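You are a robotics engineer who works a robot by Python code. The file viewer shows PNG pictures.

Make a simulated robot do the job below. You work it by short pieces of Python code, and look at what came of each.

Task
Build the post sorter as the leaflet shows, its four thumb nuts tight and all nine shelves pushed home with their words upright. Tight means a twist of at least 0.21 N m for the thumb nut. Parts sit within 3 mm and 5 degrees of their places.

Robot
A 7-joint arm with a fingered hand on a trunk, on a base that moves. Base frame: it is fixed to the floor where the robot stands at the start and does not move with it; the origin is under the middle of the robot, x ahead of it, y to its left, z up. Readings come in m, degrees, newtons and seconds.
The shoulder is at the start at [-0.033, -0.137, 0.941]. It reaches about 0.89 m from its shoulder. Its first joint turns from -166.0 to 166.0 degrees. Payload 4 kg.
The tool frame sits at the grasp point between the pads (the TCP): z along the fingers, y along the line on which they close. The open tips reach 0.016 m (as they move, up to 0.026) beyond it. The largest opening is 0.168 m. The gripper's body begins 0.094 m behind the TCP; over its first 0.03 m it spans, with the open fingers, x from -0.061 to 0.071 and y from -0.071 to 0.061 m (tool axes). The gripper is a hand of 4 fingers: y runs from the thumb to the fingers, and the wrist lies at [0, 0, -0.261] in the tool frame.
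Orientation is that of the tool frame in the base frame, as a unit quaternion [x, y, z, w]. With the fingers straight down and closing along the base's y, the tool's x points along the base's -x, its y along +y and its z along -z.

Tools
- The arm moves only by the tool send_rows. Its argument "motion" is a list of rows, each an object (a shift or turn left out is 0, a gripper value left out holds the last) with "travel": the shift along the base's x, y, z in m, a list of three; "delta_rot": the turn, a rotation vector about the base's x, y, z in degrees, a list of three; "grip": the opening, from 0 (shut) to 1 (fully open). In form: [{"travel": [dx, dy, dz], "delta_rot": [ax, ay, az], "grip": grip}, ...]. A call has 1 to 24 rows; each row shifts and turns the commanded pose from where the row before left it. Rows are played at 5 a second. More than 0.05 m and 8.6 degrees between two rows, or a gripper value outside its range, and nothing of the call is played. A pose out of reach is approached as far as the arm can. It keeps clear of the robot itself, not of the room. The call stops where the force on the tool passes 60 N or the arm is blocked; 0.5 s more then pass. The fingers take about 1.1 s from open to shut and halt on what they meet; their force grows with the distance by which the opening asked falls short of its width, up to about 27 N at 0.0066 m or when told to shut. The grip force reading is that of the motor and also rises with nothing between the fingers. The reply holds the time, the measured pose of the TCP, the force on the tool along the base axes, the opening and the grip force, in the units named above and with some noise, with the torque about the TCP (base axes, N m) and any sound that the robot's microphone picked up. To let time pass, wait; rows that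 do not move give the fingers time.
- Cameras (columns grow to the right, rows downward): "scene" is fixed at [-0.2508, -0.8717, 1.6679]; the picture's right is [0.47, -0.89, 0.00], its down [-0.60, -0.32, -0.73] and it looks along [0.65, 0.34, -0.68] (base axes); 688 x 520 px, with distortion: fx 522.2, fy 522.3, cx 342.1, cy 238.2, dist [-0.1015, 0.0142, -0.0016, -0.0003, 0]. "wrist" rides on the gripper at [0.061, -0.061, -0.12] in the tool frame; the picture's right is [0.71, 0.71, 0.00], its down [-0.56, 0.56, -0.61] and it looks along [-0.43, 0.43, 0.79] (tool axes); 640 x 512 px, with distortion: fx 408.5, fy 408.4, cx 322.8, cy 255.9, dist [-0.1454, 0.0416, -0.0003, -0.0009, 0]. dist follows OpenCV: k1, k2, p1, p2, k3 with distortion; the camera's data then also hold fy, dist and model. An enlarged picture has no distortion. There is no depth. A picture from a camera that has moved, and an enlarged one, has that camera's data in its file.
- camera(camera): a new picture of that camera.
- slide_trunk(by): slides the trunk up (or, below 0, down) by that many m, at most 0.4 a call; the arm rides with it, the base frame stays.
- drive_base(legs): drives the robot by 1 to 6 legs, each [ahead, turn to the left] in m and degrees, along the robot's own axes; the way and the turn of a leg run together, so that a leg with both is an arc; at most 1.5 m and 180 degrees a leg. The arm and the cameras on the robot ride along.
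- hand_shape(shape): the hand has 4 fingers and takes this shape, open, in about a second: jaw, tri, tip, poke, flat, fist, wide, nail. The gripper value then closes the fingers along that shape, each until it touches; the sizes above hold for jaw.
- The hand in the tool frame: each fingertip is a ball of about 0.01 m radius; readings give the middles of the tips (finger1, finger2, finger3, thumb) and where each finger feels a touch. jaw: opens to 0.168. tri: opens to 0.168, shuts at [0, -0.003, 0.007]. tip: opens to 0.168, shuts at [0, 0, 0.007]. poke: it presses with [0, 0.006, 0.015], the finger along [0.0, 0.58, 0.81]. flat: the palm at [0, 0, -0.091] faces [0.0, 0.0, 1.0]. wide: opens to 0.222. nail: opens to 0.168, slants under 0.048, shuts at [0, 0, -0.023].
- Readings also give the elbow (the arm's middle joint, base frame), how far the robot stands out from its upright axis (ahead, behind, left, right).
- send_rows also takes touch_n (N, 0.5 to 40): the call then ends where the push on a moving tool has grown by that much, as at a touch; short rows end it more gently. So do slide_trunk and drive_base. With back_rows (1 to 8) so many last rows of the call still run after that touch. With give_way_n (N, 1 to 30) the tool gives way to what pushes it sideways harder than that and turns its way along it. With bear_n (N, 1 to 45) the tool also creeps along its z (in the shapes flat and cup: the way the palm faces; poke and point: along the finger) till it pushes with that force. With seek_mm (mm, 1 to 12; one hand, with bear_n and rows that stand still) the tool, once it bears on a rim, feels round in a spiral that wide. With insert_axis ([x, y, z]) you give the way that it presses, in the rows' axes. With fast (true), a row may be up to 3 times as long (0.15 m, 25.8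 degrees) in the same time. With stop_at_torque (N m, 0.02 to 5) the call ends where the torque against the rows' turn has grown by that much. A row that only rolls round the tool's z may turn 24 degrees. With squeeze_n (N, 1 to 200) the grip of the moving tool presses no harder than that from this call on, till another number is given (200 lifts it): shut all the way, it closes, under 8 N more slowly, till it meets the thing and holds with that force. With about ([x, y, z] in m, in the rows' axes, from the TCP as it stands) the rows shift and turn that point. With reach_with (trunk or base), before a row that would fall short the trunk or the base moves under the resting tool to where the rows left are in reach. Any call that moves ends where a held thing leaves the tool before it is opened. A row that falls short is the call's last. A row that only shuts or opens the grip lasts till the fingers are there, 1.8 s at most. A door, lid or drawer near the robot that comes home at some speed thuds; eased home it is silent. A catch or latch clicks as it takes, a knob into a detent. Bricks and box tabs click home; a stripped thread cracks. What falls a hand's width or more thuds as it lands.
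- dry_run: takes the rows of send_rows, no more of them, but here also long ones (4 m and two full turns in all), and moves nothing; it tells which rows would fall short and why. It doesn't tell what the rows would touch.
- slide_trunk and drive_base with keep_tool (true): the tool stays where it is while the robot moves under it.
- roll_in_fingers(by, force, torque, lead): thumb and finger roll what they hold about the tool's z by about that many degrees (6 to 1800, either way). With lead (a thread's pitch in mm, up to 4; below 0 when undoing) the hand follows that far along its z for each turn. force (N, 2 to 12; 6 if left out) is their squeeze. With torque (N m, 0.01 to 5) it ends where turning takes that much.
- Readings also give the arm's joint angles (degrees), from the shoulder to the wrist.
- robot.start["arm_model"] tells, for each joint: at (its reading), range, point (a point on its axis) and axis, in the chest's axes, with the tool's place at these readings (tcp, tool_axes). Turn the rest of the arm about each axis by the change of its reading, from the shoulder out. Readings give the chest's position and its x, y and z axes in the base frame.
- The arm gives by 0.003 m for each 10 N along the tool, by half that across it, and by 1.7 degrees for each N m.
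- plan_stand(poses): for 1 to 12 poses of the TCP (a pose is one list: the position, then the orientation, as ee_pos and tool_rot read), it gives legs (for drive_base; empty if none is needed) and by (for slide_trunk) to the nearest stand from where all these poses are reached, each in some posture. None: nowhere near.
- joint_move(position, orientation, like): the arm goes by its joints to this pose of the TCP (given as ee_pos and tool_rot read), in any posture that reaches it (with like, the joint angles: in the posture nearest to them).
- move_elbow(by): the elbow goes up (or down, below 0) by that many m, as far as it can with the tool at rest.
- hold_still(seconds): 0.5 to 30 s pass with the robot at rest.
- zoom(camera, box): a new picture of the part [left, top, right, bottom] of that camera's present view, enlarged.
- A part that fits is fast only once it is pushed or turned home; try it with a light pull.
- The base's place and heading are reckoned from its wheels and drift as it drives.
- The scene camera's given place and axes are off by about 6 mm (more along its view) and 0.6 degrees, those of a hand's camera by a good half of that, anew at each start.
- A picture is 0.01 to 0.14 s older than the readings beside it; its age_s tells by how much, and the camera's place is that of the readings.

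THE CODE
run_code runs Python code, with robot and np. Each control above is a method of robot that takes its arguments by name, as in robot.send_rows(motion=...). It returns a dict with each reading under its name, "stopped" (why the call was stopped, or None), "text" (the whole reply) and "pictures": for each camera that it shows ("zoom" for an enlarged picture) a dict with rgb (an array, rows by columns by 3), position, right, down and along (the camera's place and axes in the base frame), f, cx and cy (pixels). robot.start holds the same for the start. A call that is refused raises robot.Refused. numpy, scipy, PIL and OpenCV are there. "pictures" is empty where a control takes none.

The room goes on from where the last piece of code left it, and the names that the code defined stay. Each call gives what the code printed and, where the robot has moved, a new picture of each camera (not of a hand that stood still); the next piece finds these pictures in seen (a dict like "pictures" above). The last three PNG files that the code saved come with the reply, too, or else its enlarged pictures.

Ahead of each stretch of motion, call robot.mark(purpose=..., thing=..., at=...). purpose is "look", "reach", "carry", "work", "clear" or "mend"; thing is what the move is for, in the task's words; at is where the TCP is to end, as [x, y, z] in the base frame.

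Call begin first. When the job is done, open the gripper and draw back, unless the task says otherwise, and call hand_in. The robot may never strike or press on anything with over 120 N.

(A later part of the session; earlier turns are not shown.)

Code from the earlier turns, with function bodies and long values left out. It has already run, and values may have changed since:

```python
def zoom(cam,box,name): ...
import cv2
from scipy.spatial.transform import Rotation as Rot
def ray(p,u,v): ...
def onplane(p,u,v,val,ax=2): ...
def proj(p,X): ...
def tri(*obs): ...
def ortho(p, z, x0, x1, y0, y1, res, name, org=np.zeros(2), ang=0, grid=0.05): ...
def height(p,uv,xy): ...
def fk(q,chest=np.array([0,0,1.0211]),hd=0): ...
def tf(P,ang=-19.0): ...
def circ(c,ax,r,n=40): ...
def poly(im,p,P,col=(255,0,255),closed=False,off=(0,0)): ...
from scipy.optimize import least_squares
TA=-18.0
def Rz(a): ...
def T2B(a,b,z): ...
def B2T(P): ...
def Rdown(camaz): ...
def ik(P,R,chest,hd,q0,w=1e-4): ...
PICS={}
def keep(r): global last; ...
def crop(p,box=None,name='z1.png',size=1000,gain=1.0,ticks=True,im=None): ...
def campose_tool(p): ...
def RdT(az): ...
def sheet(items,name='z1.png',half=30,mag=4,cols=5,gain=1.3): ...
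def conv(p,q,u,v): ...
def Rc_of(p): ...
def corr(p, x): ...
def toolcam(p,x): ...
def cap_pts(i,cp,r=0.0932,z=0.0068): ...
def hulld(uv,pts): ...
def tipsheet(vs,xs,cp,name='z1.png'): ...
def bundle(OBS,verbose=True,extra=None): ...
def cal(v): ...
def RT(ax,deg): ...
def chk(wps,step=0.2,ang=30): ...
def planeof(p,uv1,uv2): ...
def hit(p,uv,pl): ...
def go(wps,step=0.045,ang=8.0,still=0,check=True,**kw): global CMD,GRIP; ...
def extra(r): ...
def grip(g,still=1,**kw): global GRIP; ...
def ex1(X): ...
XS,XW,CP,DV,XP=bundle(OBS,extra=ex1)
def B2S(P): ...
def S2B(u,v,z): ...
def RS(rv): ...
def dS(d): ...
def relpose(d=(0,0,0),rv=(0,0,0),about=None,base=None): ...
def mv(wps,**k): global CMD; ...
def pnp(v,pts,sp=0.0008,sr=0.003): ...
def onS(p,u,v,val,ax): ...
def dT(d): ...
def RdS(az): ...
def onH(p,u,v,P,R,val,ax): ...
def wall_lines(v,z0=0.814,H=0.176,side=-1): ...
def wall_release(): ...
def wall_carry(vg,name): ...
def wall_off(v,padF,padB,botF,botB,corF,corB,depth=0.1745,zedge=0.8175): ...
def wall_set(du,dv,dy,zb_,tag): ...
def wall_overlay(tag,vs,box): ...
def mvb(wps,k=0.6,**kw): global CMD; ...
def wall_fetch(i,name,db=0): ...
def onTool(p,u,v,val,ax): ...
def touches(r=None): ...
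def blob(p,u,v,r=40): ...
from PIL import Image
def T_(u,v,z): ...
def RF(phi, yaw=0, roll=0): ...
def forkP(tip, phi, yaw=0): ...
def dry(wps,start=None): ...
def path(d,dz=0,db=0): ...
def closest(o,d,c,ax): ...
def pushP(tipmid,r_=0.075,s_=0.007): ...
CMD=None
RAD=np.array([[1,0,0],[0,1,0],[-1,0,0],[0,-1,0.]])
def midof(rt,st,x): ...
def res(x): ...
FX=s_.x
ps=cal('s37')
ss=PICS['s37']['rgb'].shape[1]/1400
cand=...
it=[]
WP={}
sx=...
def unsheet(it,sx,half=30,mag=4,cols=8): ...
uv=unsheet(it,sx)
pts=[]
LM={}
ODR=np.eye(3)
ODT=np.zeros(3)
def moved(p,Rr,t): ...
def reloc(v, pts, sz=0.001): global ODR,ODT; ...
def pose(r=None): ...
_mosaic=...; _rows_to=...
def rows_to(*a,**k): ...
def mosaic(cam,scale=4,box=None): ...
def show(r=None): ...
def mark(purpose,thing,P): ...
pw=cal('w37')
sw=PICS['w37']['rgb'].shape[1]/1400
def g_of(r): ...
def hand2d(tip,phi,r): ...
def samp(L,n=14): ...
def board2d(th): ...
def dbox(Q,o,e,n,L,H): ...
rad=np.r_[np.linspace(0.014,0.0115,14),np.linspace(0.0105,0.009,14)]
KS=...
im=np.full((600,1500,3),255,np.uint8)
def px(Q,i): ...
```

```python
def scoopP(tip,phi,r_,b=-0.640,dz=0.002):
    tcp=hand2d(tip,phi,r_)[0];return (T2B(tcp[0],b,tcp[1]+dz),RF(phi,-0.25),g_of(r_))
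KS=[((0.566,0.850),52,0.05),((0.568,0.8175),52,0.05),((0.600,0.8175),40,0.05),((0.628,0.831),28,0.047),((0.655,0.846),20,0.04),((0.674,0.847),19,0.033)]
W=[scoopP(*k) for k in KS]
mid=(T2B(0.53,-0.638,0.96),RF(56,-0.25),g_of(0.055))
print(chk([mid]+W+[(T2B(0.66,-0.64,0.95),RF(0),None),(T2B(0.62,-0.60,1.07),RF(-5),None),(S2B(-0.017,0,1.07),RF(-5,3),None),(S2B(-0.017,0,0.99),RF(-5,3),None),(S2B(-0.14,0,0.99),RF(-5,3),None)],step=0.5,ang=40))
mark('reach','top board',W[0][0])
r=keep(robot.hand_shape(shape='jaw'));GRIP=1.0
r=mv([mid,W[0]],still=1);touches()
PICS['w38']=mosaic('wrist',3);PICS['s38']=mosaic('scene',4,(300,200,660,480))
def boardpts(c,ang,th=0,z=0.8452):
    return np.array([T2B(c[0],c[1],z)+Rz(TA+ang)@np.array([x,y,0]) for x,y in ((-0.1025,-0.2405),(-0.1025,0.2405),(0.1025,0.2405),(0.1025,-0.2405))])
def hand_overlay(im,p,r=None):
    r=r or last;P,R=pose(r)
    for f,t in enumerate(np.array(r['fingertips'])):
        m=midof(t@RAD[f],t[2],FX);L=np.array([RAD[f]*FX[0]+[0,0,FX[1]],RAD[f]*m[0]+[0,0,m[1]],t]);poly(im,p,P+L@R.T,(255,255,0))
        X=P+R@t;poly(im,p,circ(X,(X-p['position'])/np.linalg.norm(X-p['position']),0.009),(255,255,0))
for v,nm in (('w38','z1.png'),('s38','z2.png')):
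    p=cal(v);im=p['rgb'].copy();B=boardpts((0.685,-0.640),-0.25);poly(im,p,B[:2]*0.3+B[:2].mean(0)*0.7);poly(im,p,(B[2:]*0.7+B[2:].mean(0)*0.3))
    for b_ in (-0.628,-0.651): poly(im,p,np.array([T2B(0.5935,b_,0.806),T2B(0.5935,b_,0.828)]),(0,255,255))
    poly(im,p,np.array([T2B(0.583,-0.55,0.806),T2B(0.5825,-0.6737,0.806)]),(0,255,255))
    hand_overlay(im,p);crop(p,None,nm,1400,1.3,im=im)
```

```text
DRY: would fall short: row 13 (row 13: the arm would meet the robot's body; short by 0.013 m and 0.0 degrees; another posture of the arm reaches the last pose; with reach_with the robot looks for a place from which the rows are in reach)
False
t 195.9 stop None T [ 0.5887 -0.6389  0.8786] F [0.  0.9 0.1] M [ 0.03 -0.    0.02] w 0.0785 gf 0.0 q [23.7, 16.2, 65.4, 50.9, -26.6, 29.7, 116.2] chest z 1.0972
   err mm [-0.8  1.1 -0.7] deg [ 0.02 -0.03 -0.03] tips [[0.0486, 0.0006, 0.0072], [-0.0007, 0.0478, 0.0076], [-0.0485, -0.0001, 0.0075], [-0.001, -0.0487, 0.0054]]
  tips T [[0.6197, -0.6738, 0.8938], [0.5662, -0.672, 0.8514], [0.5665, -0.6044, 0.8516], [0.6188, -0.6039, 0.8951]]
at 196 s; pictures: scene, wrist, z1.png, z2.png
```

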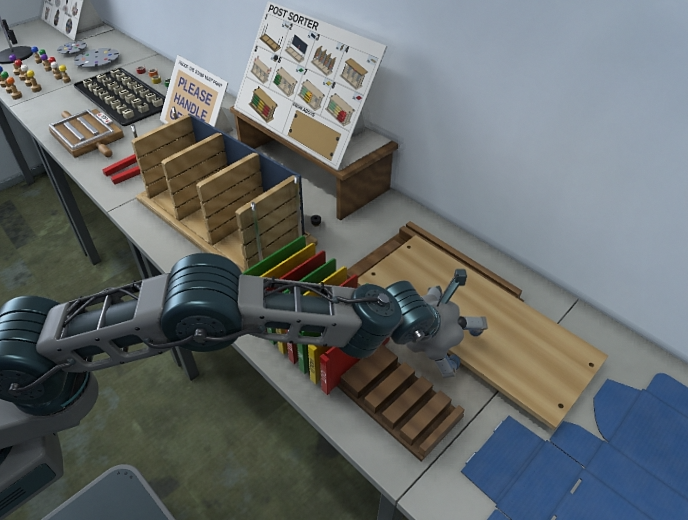

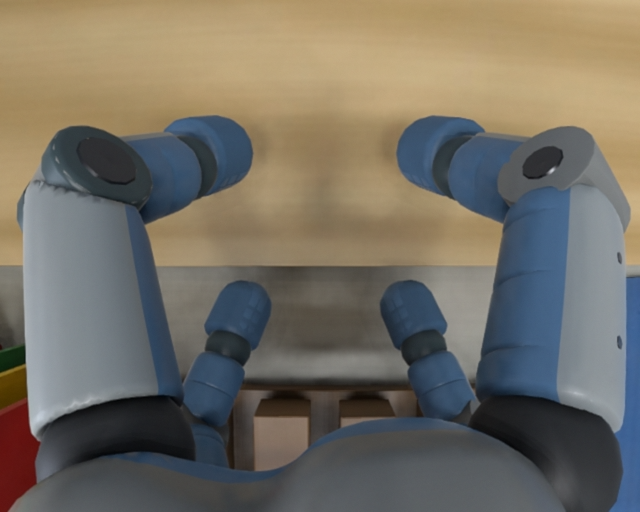

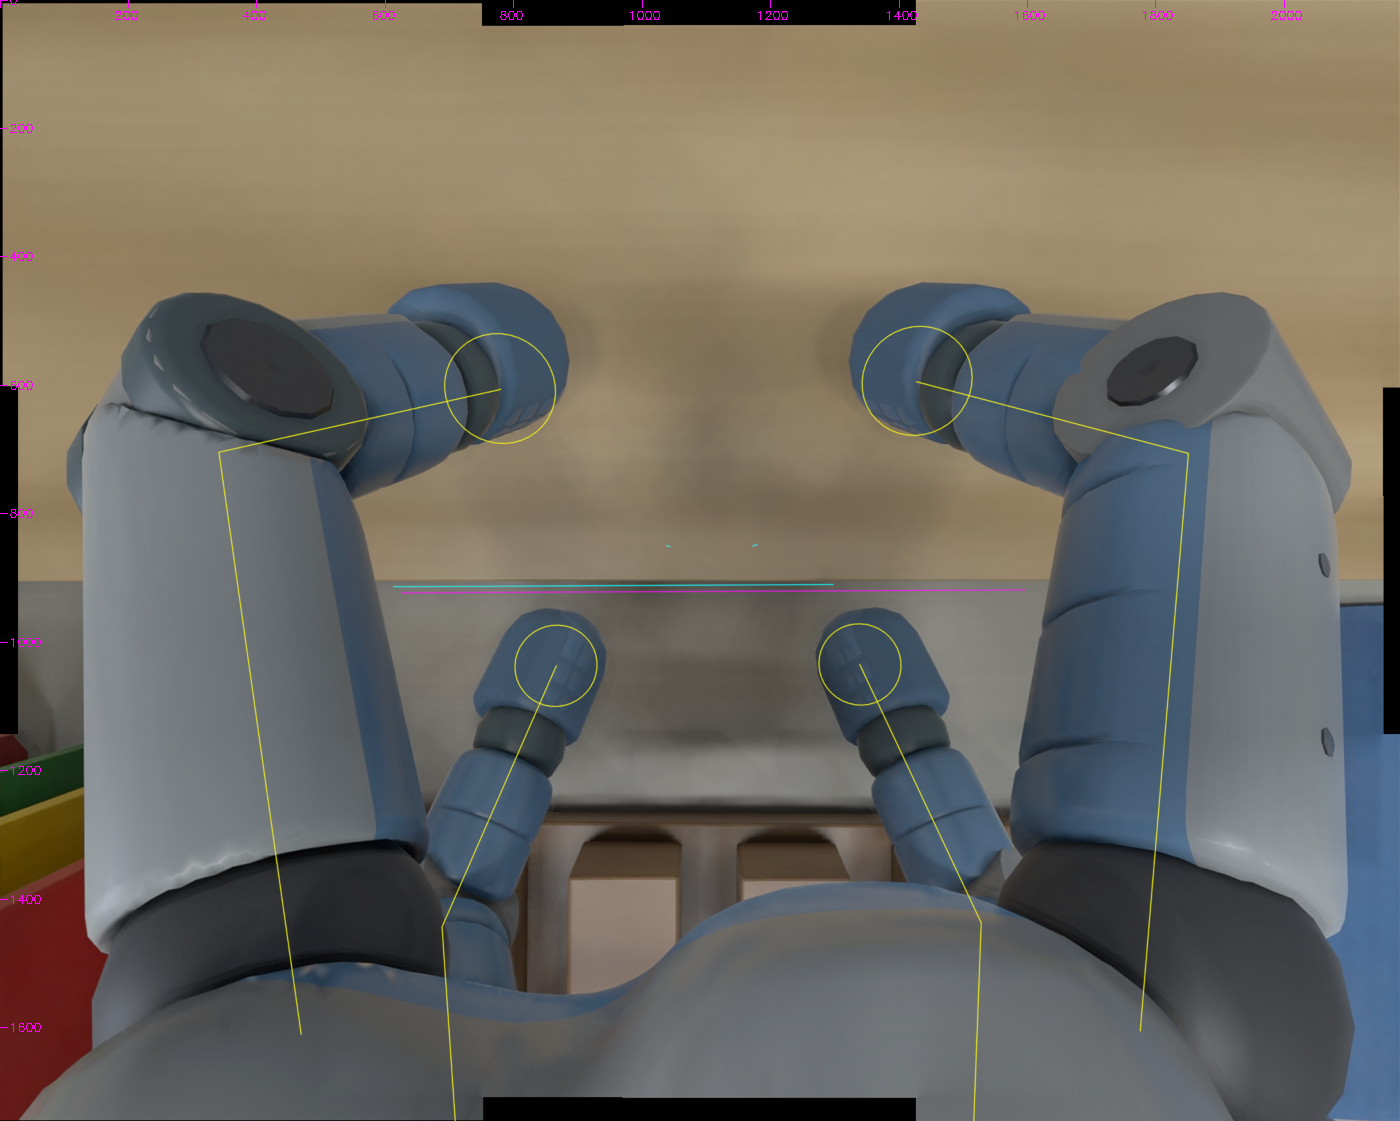

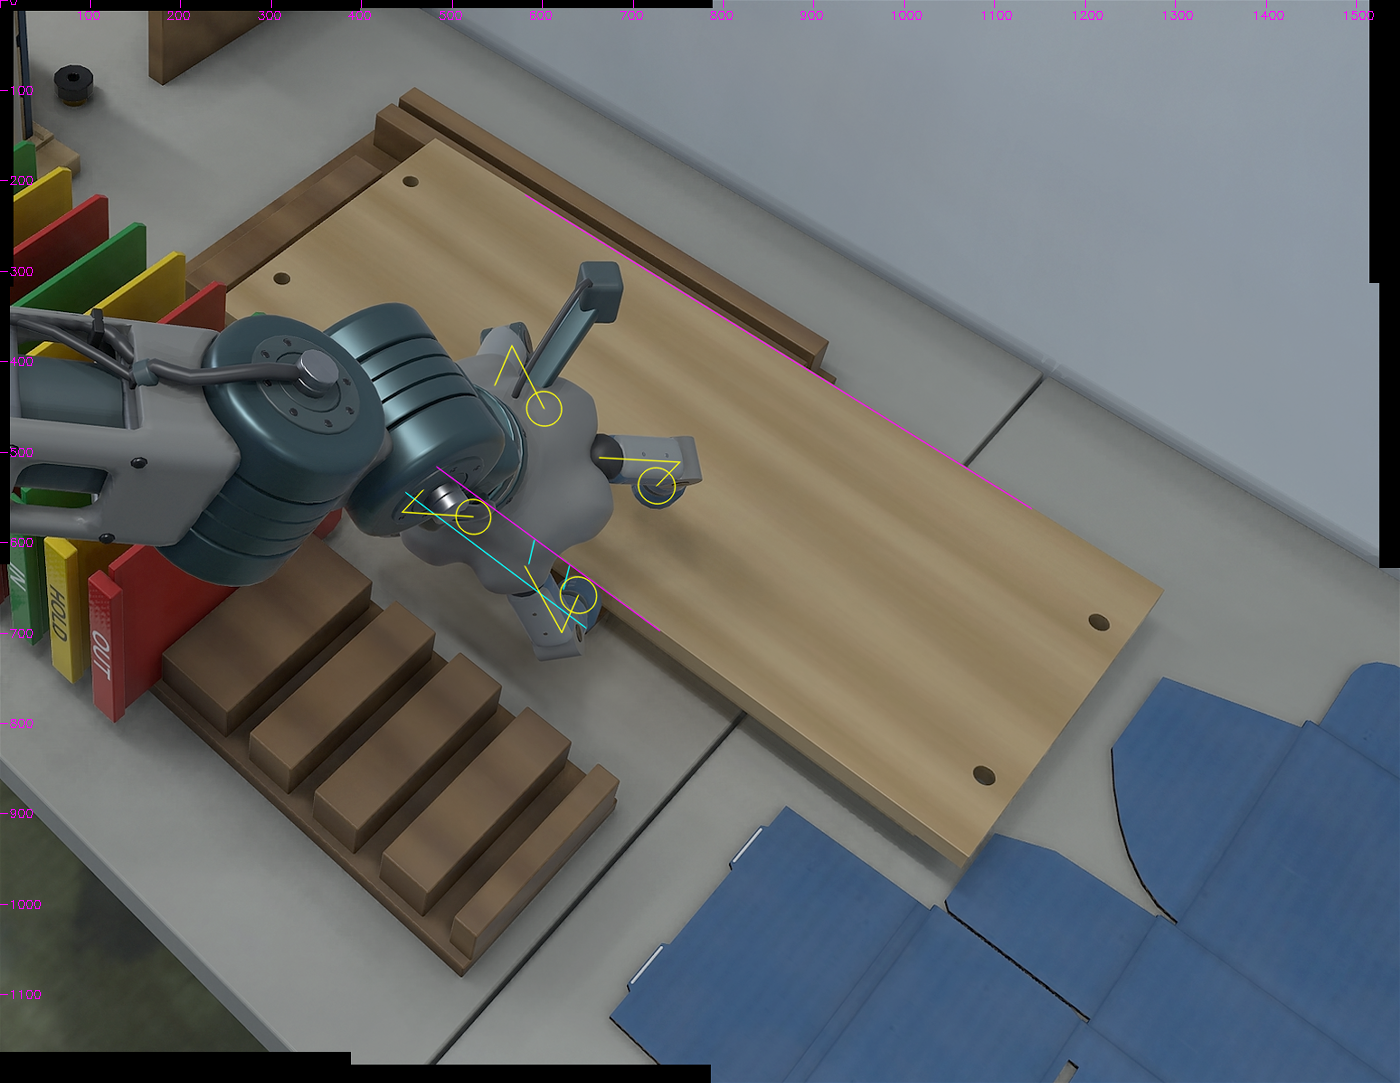

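```python
def ikw(P,R,q0=None):
    q0=np.array(last['joint angles']) if q0 is None else q0;ch=np.array(last['chest position']);hd=last['robot x, y, heading'][2]
    q,e=ik(ODR.T@(P-ODT),ODR.T@R,ch,hd,q0);pts=fk(q,ch,hd)[2]@ODR.T+ODT;return q,e,B2T(pts)
def boxd(Q,lo,hi): return np.linalg.norm(np.maximum(np.maximum(np.array(lo)-Q,Q-np.array(hi)),0),axis=1)
q=None;ok=True
for w in W:
    q,e,pts=ikw(w[0],w[1],q);c=boxd(samp(pts[2:]),(0.363,-0.546,0.8),(0.54,-0.28,0.931)).min();print(q.round(0),round(e,4),'elbow',pts[3].round(3),'j5',pts[4].round(3),'clear',c.round(3));ok&=c>0.07
if ok:
    W=[scoopP((t[0]+0.002,t[1]),ph,r_,b=-0.640,dz=0.003) for t,ph,r_ in KS]
    mark('reach','top board',W[4][0])
    r=go([W[1][:2]+(None,),W[2][:2]+(None,),W[3],W[4]],step=0.009,ang=4,touch_n=18);touches()
    PICS['w39']=mosaic('wrist',3);PICS['s39']=mosaic('scene',4,(300,200,660,480))
    p=cal('s39');im=p['rgb'].copy();hand_overlay(im,p);crop(p,None,'z2.png',1400,1.3,im=im)
```

```text
[ 24.  15.  66.  50. -27.  30. 116.] 0.0 elbow [ 0.202 -0.496  1.174] j5 [ 0.361 -0.627  1.114] clear 0.136
[ 24.  15.  70.  48. -26.  28. 115.] 0.0 elbow [ 0.206 -0.499  1.153] j5 [ 0.364 -0.627  1.084] clear 0.115
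[ 23.  18.  73.  51. -31.  12. 113.] 0.0 elbow [ 0.204 -0.505  1.142] j5 [ 0.352 -0.633  1.054] clear 0.103
[ 24.  18.  76.  51. -36.  -1. 111.] 0.0 elbow [ 0.201 -0.512  1.125] j5 [ 0.342 -0.639  1.025] clear 0.096
[ 26.  16.  83.  43. -39.  -8. 112.] 0.0 elbow [ 0.202 -0.515  1.095] j5 [ 0.347 -0.643  1.   ] clear 0.094
[ 30.   9.  90.  30. -36.  -5. 117.] 0.0 elbow [ 0.203 -0.514  1.062] j5 [ 0.36  -0.64   0.988] clear 0.093
t 200.7 stop None T [ 0.6631 -0.6382  0.8769] F [-1.6  0.2 -2.1] M [ 0.06 -0.13 -0.01] w 0.0624 gf 0.2 q [26.2, 15.2, 84.0, 40.8, -38.2, -7.3, 113.0] chest z 1.0973
   ['touch: [-, [0.0069, 0.0513, -0.0671], [-0.0514, -0.0067, -0.0663], -]']
   err mm [ 3.   1.8 -1.1] deg [ 0.02 -0.05  0.05] tips [[0.042, -0.0001, 0.0067], [-0.0007, 0.046, 0.0087], [-0.0469, -0.0002, 0.0091], [0.0005, -0.0401, 0.0072]]
  tips T [[0.6794, -0.6679, 0.9026], [0.6599, -0.6702, 0.8429], [0.6605, -0.6048, 0.8427], [0.6797, -0.6102, 0.9014]]
  touch [None, [0.0069, 0.0513, -0.0671], [-0.0514, -0.0067, -0.0663], None]
  touch T [[0.5891, -0.6791, 0.8702], [0.5901, -0.5968, 0.8698]]
at 201 s; pictures: scene, wrist, z2.png
```

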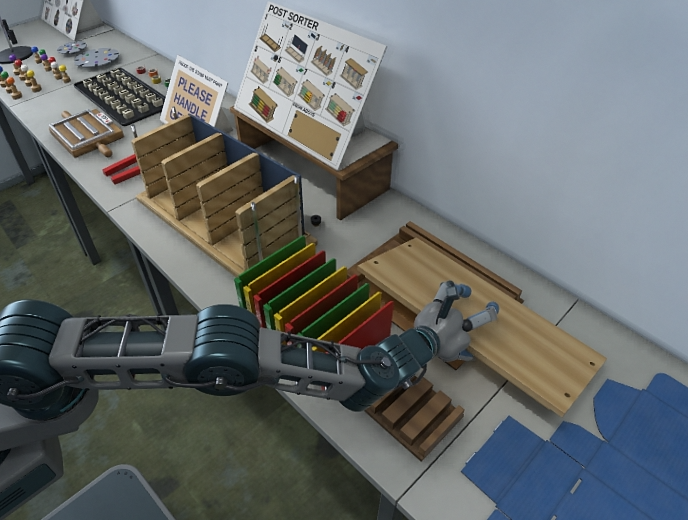

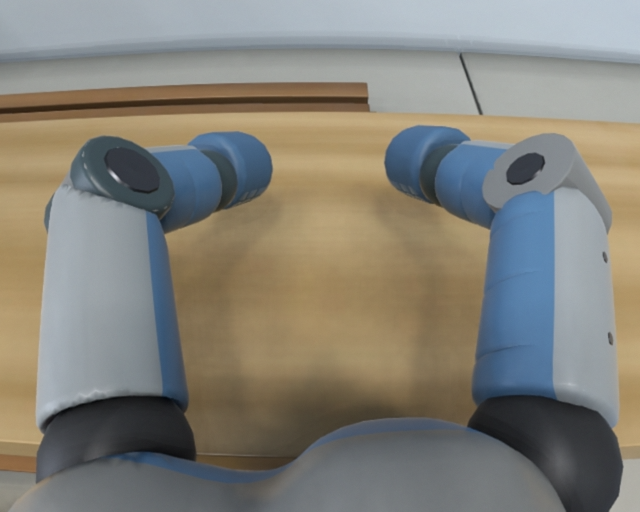

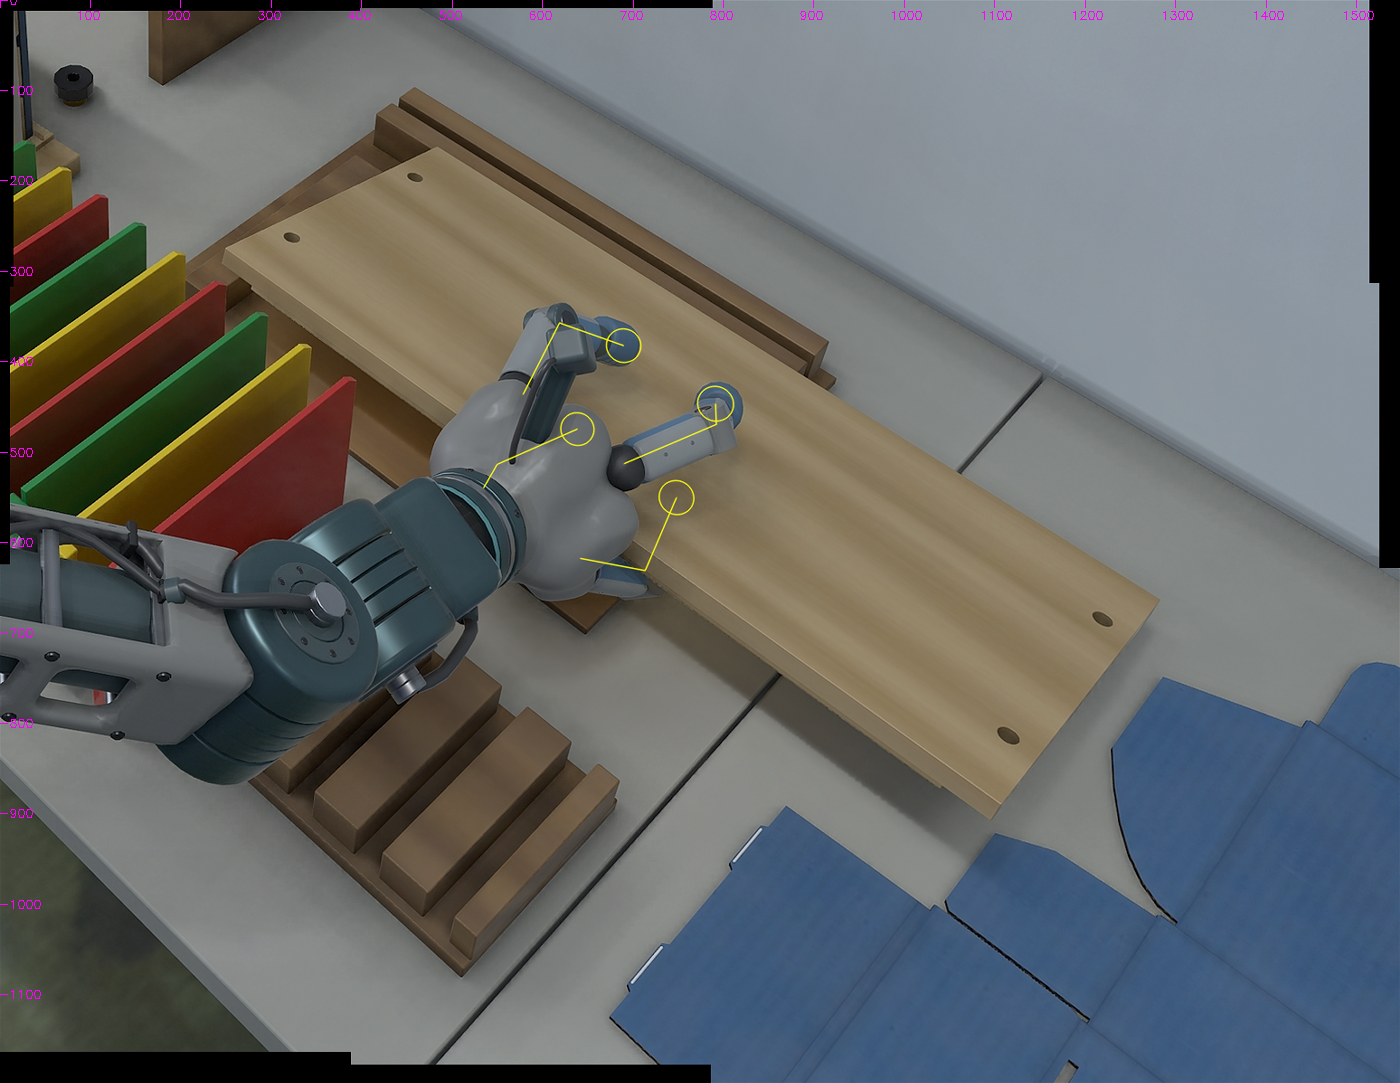

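```python
HOL={'FL':(-0.06,0.226),'BL':(0.06,0.226),'FR':(-0.06,-0.226),'BR':(0.06,-0.226)}
COR={'cFL':(-0.1025,0.2405),'cBL':(0.1025,0.2405),'cFR':(-0.1025,-0.2405),'cBR':(0.1025,-0.2405)}
def bpose(v,px_,wd=None,init=None,r=16,prior=None):
    p=cal(v);s=1 if wd is None else PICS[v]['rgb'].shape[1]/wd;ob={k:(blob(PICS[v],x*s,y*s,r)[0] if k in HOL else np.array([x*s,y*s])) for k,(x,y) in px_.items()}
    def mk(x): return T2B(*x[:3]),Rz(TA)@Rot.from_euler('zyx',x[3:],degrees=True).as_matrix()
    def f(x):
        c,Rb=mk(x);e=[(proj(p,c+Rb@np.r_[{**HOL,**COR}[k],0])[0]-uv_)*(1 if k in HOL else 0.4) for k,uv_ in ob.items()]
        return np.concatenate(e+([prior(x)] if prior else []))
    s_=least_squares(f,init,x_scale=[.001]*3+[.3]*3);J=s_.jac;sd=np.sqrt(np.diag(np.linalg.inv(J.T@J)))*0.4
    print(v,'centre',s_.x[:3].round(4),'yaw,pitch,roll',s_.x[3:].round(2),'sd',sd.round(4),'res',s_.fun.round(1));return mk(s_.x)+(s_.x,ob)
b38=bpose('s38',{'FL':(282,278),'BL':(410,181),'FR':(984,775),'BR':(1099,622)},1400,[0.685,-0.64,0.845,0,0,0])
b39=bpose('s39',{'FL':(292,237),'BL':(415,177),'FR':(1008,735),'BR':(1102,619)},1400,[0.685,-0.64,0.86,0,13,0])
P,R=pose();c,Rb=b39[:2];e=c+Rb@[-0.1025,0,-0.0085];print('edge mid T',B2T(e).round(4),'in hand s,h,lat',((e-P)@R[:,2]).round(4),((e-P)@R@[2**-.5,-2**-.5,0]).round(4),((e-P)@R@[-2**-.5,-2**-.5,0]).round(4))
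```

```text
s38 centre [ 0.6857 -0.6397  0.845 ] yaw,pitch,roll [-0.26  0.05  0.02] sd [0.0005 0.0001 0.0006 0.0803 0.1451 0.1073] res [-0.1 -0.   0.2  0.1  0.1  0.1 -0.1 -0.1]
s39 centre [ 0.6897 -0.6398  0.861 ] yaw,pitch,roll [-0.55 13.64  0.1 ] sd [0.0004 0.0001 0.0005 0.0685 0.1153 0.0722] res [-0.2 -0.   0.2  0.   0.1  0.  -0.1 -0. ]
edge mid T [ 0.588  -0.6389  0.8769] in hand s,h,lat -0.0706 -0.0255 -0.001
at 201 s; pictures: none, as the robot has not moved
```

```python
sh=dT([-0.0025,0,-0.003]);ODT=ODT+sh;CMD=(CMD[0]+sh,CMD[1])
o,e,n=board2d(19.0);t=o+0.0085*n+0.0845*e;print(t,B2T(pose()[0]))
P5=T2B(t[0],-0.6398,t[1])
r=mvb([(P5,RF(20,-0.5),g_of(0.033))],step=0.005,ang=4,touch_n=14,still=1);touches()
PICS['s40']=mosaic('scene',4,(300,200,660,480))
p=cal('s40');im=p['rgb'].copy();hand_overlay(im,p);crop(p,None,'z2.png',1400,1.3,im=im)
```

```text
[0.6717 0.8662] [ 0.6606 -0.6382  0.8739]
t 202.1 stop stopped in row 4: the force on the tool changed by as much as was asked; the commanded pose now lies on the row's line, as far along as the tool got T [ 0.6657 -0.6417  0.8652] F [-7.3  0.9 -0.3] M [-0.05 -0.01 -0.05] w 0.0493 gf 15.6 q [28.1, 12.2, 87.8, 34.5, -36.7, -5.6, 115.0] chest z 1.0972
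   ['touch: [[0.0159, 0.0044, 0.0012], [0.0053, 0.0195, 0.001], [-0.0178, -0.005, 0.0008], [-0.0057, -0.0194, 0.0014]]', "stopped in row 4: the force on the tool changed by as much as was asked; the commanded pose now lies on the row's line, as far along as the tool got"]
   err mm [-6.1 -1.9 -1. ] deg [-0.03  0.15  0.03] tips [[0.0215, 0.0001, -0.0003], [-0.0004, 0.025, 0.0014], [-0.0236, -0.0001, 0.0017], [0.0001, -0.0235, 0.0013]]
  tips T [[0.6705, -0.657, 0.8795], [0.6607, -0.659, 0.8478], [0.6617, -0.6249, 0.849], [0.6728, -0.6252, 0.8804]]
  touch [[0.0159, 0.0044, 0.0012], [0.0053, 0.0195, 0.001], [-0.0178, -0.005, 0.0008], [-0.0057, -0.0194, 0.0014]]
  touch T [[0.6695, -0.6561, 0.8724], [0.663, -0.6592, 0.8554], [0.6635, -0.6255, 0.8564], [0.6705, -0.624, 0.8738]]
at 202 s; pictures: scene, wrist, z2.png
```

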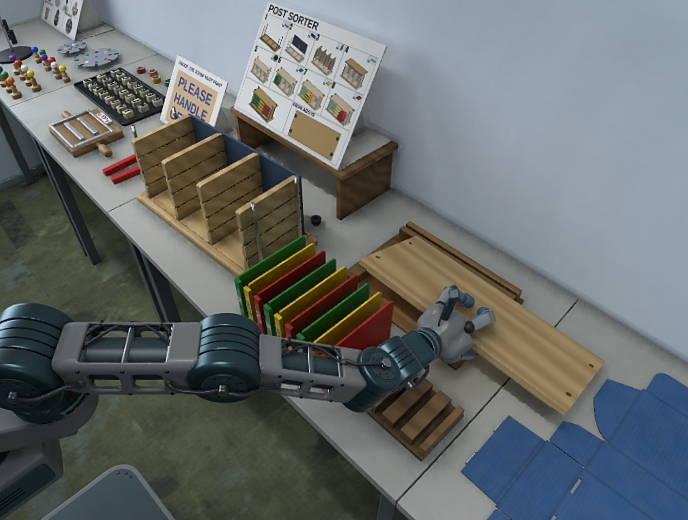

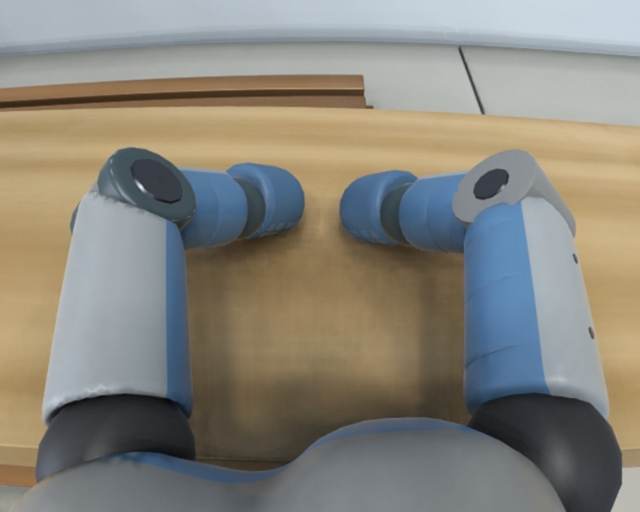

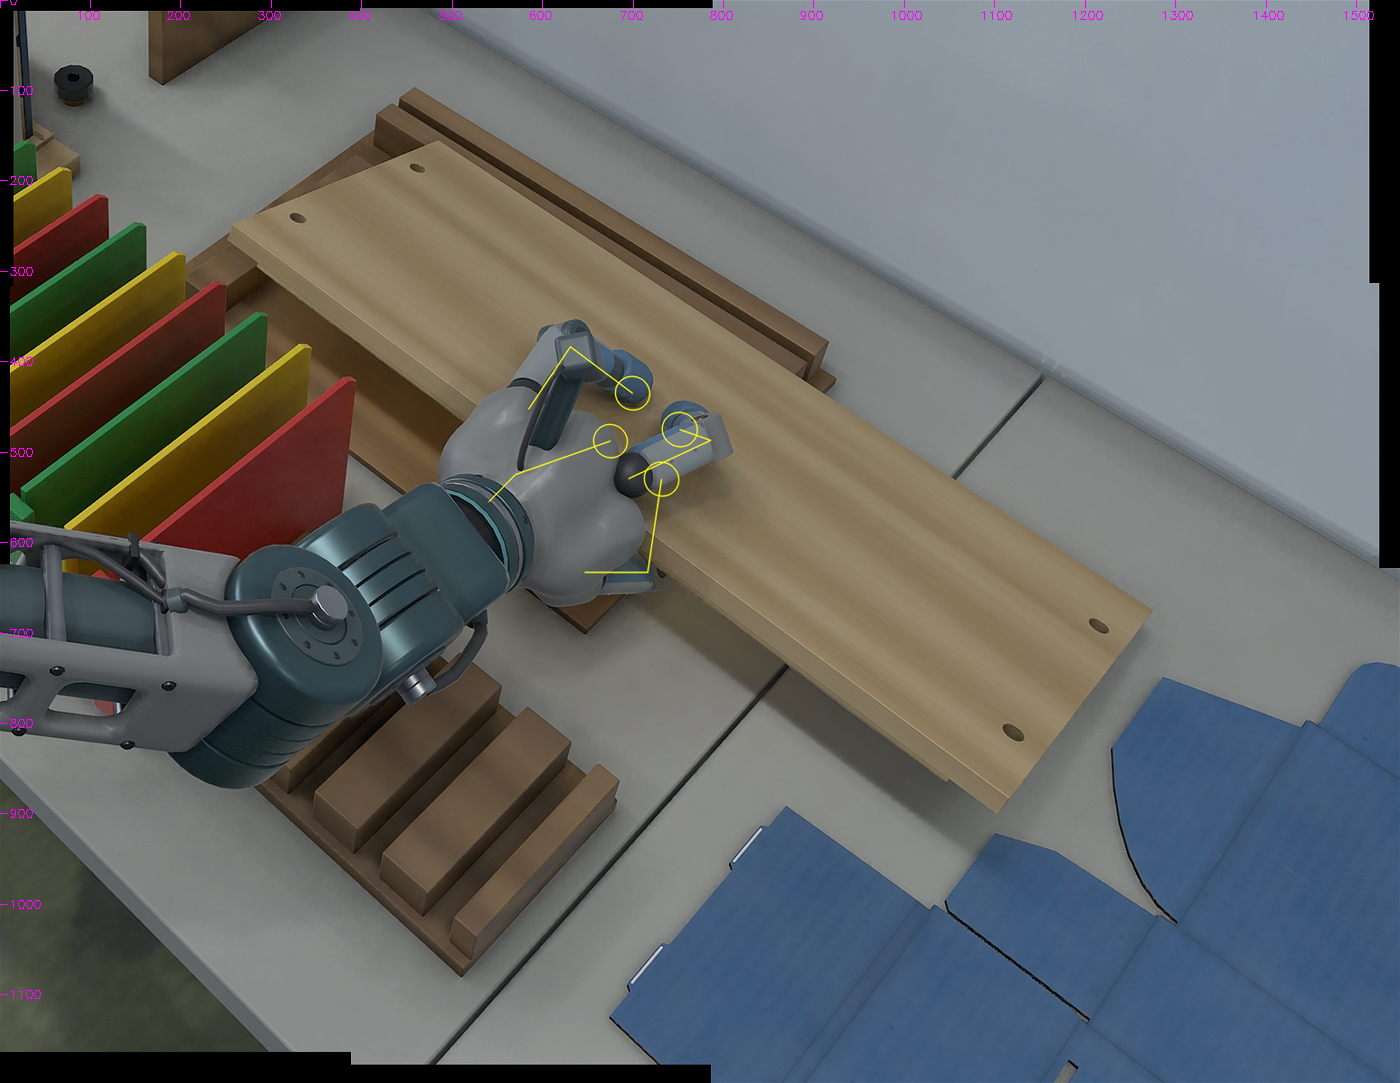

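```python
def inhand(b,P=None,R=None):
    if P is None: P,R=pose()
    c,Rb=b[:2];e=c+Rb@[-0.1025,0,-0.0085];Hm=R@np.array([[0,0,1],[-2**-.5,-2**-.5,0],[2**-.5,-2**-.5,0]]).T
    print('edge mid in hand s,lat,h',((e-P)@Hm).round(4),'rel yaw,pitch,roll',Rot.from_matrix(Hm.T@Rb).as_euler('zyx',degrees=True).round(2))
b40=bpose('s40',{'FL':(297,218),'BL':(417,168),'FR':(1013,732),'BR':(1099,625)},1400,[0.685,-0.64,0.86,0,17,0]);inhand(b40)
print(last['text'])
```

```text
s40 centre [ 0.6908 -0.6406  0.8659] yaw,pitch,roll [-0.7  17.29  1.85] sd [0.0004 0.0001 0.0005 0.0679 0.1105 0.0664] res [-0.1 -0.1  0.1  0.1  0.1  0.1 -0.1 -0.1]
edge mid in hand s,lat,h [-0.0786  0.001  -0.0043] rel yaw,pitch,roll [ 0.39 -2.84  1.66]
clock: 202.1
ee_pos: [0.4368, -0.8151, 0.8672]
tool_rot: [0.698, -0.43, 0.557, -0.132]
contact_force: [-6.7, 3.1, -0.3]
torque: [-0.05, 0.01, -0.05]
gripper_width: 0.0493
grip_force: 15.6
shape: jaw
fingertips: [[0.0215, 0.0001, -0.0003], [-0.0004, 0.025, 0.0014], [-0.0236, -0.0001, 0.0017], [0.0001, -0.0235, 0.0013]]
touch: [[0.0159, 0.0044, 0.0012], [0.0053, 0.0195, 0.001], [-0.0178, -0.005, 0.0008], [-0.0057, -0.0194, 0.0014]]
joint angles: [28.1, 12.2, 87.8, 34.5, -36.7, -5.6, 115.0]
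elbow: [0.0342, -0.5525, 1.0723]
joints allow a turn about the tool's z of: [50.0, -290.0]
trunk travel left (down, up): [-0.582, 0.008]
robot x, y, heading: [-0.2796, -0.1936, -17.6]
stands out: [0.894, 0.256, 0.267, 0.443]
chest position: [-0.2819, -0.1923, 1.0972]
chest axes: [[0.9544, -0.2984, 0.0003], [0.2984, 0.9544, 0.0002], [-0.0003, -0.0001, 1.0]]
stops so far: 1
stopped in row 4: the force on the tool changed by as much as was asked; the commanded pose now lies on the row's line, as far along as the tool got
at 202 s; pictures: none, as the robot has not moved
```

```python
P,R=pose()
mark('carry','top board',S2B(-0.024,0,1.0))
r=grip(0.0,still=1)
r=mv([(P+dT([-0.008,0,0.02]),RF(18,-0.5),None,0.008),(T2B(0.64,-0.638,0.96),RF(3,0),None,0.02)],ang=5,still=3);touches()
PICS['s41']=mosaic('scene',4,(300,130,680,440));crop(PICS['s41'],None,'z2.png',1400,1.3)
```

```text
t 203.0 stop None T [ 0.6652 -0.6408  0.8655] F [-6.2 -0.2 -0.7] M [-0.02  0.02 -0.09] w 0.0488 gf 26.4 q [28.1, 12.1, 87.9, 34.3, -36.6, -5.5, 115.1] chest z 1.0972
   ['mean force: [-5.35, 2.59, 0.11]', 'touch: [[0.0157, 0.0038, 0.0], [0.0049, 0.0197, 0.001], [-0.0178, -0.0045, 0.0009], [-0.0044, -0.0166, 0.0009]]']
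   tips [[0.0204, 0.0001, 0.0003], [-0.0004, 0.0242, 0.0013], [-0.0233, -0.0004, 0.0005], [0.0009, -0.0222, 0.0005]]
t 206.3 stop None T [ 0.6405 -0.6384  0.9593] F [ 0.6  0.6 -7.4] M [ 0.01  0.16 -0.04] w 0.0481 gf 26.7 q [23.4, 23.2, 77.3, 54.2, -52.3, -24.6, 103.5] chest z 1.0981
   ['mean force: [-0.18, 0.06, -7.52]', 'touch: [[0.014, 0.0043, 0.0], [0.0042, 0.0184, 0.0005], [-0.0186, -0.004, 0.0014], [-0.0049, -0.0165, -0.0001]]']
   err mm [ 0.5 -0.4 -0.7] deg [0.13 0.45 0.02] tips [[0.0204, 0.0001, 0.0003], [-0.0004, 0.0242, 0.0013], [-0.0215, 0.0003, 0.0016], [0.0009, -0.0222, 0.0005]]
  tips T [[0.6417, -0.653, 0.9736], [0.6407, -0.6552, 0.9418], [0.6412, -0.6234, 0.9438], [0.642, -0.6234, 0.9756]]
  touch [[0.014, 0.0043, 0.0], [0.0042, 0.0184, 0.0005], [-0.0186, -0.004, 0.0014], [-0.0049, -0.0165, -0.0001]]
  touch T [[0.6409, -0.6514, 0.9661], [0.6404, -0.6544, 0.9492], [0.6413, -0.6224, 0.9489], [0.6409, -0.6233, 0.9675]]
at 206 s; pictures: scene, wrist, z2.png
```

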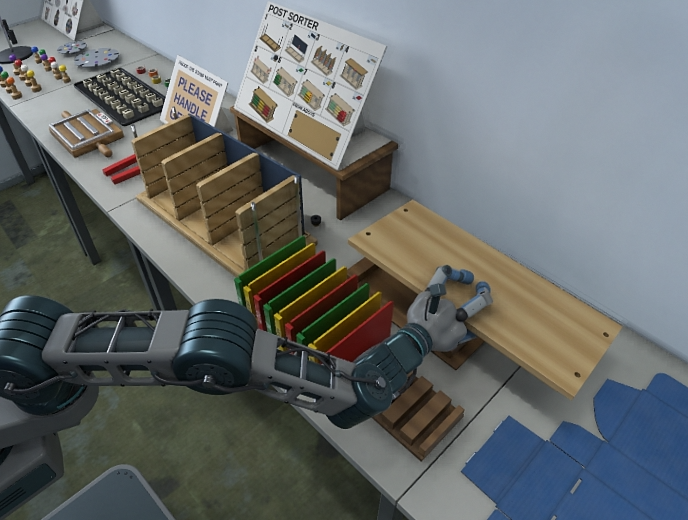

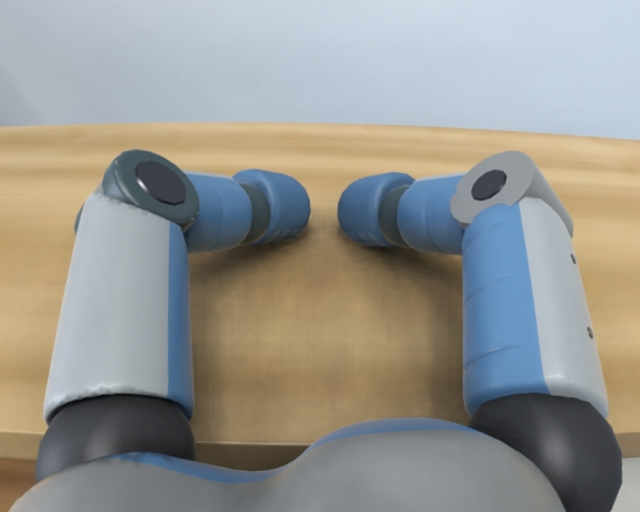

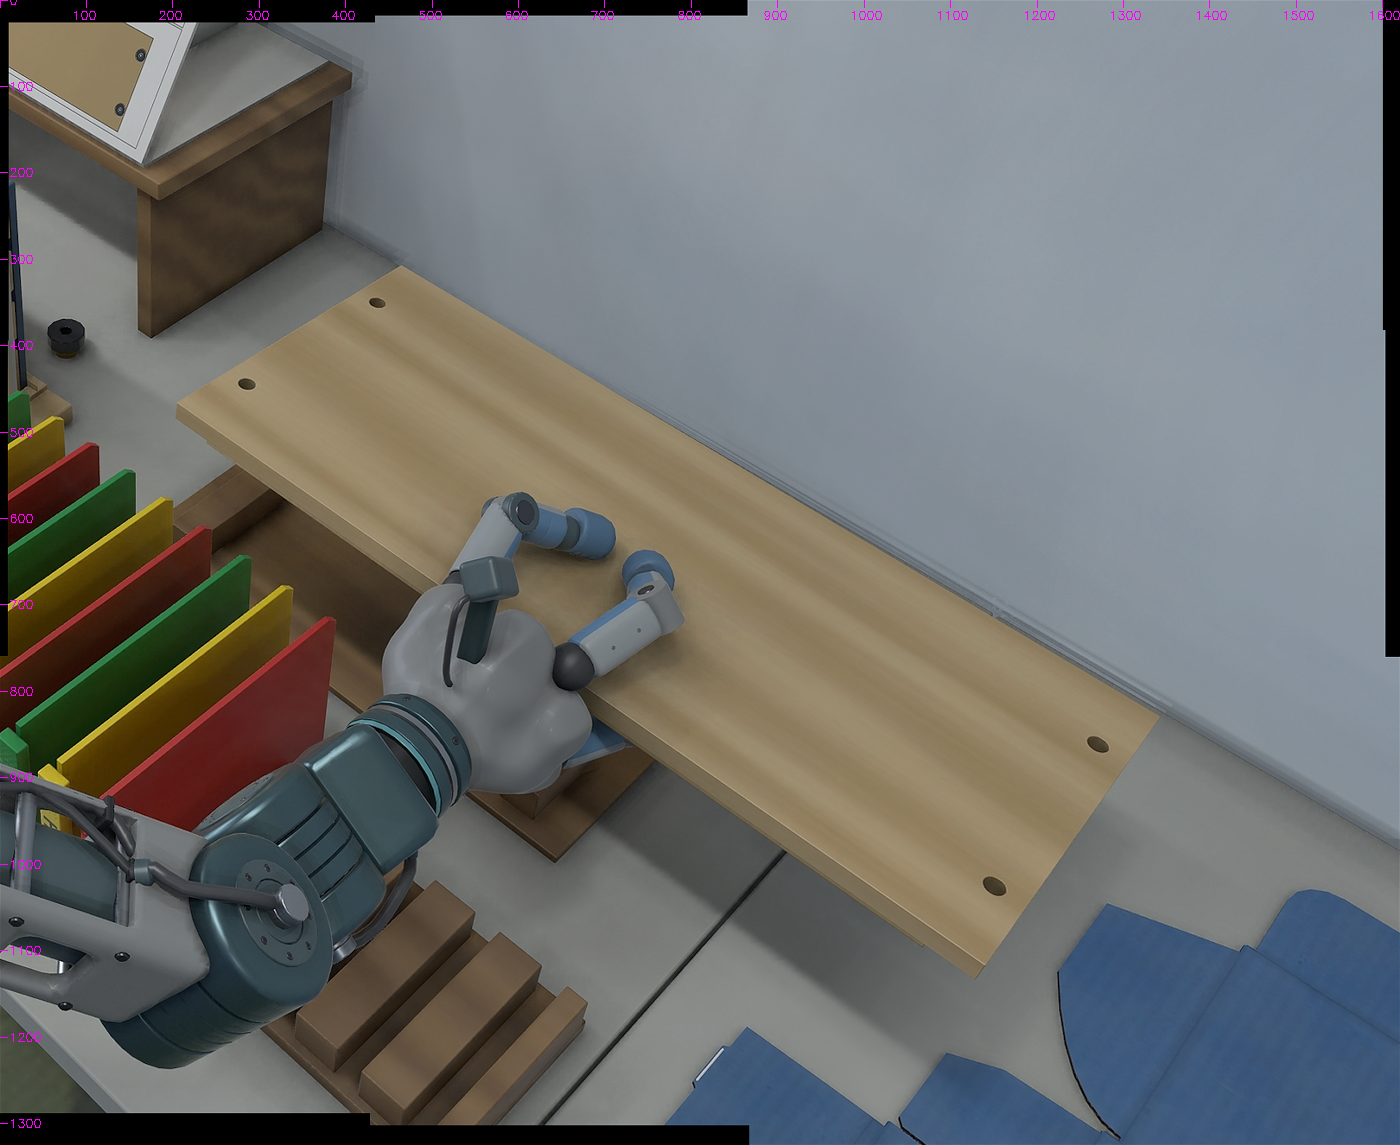

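```python
b41=bpose('s41',{'FL':(247,384),'BL':(377,303),'FR':(994,886),'BR':(1098,744)},1400,[0.66,-0.64,0.96,0,5,0]);inhand(b41)
PICS['s42']=mosaic('scene',6,(110,90,330,290));p=cal('s42');im=p['rgb'].copy()
ROD={'FL':(-0.0596,0.2267),'BL':(0.0596,0.2267),'FR':(-0.0596,-0.2267),'BR':(0.0596,-0.2267)}
it=[]
for k,(u,v) in ROD.items():
    x,y=proj(p,S2B(u,v,1.016))[0];it.append((k,'s42',x,y));poly(im,p,np.array([S2B(u,v,0.814),S2B(u,v,1.016)]))
for v in (0.2,0.0668,-0.0668,-0.2): poly(im,p,np.array([S2B(u,v+dv,0.991) for u,dv in ((-0.0835,0.007),(0.0835,0.007),(0.0835,-0.007),(-0.0835,-0.007))]),(0,255,255),True)
poly(im,p,np.array([S2B(0.085,0.207,0.992),S2B(0.085,-0.207,0.992),S2B(0.091,-0.207,0.992),S2B(0.091,0.207,0.992)]),(255,255,0),True)
crop(p,None,'z2.png',1500,1.3,im=im);sheet(it,half=30,mag=6,cols=4,gain=1.3)
```

```text
s41 centre [ 0.6656 -0.6373  0.9637] yaw,pitch,roll [0.68 5.13 1.83] sd [0.0004 0.0001 0.0004 0.0702 0.1149 0.0781] res [-0.2 -0.1  0.2  0.1  0.1  0.1 -0.1 -0.1]
edge mid in hand s,lat,h [-0.0779 -0.0001  0.0004] rel yaw,pitch,roll [0.76 1.68 1.69]
at 206 s; pictures: z2.png, z1.png
```

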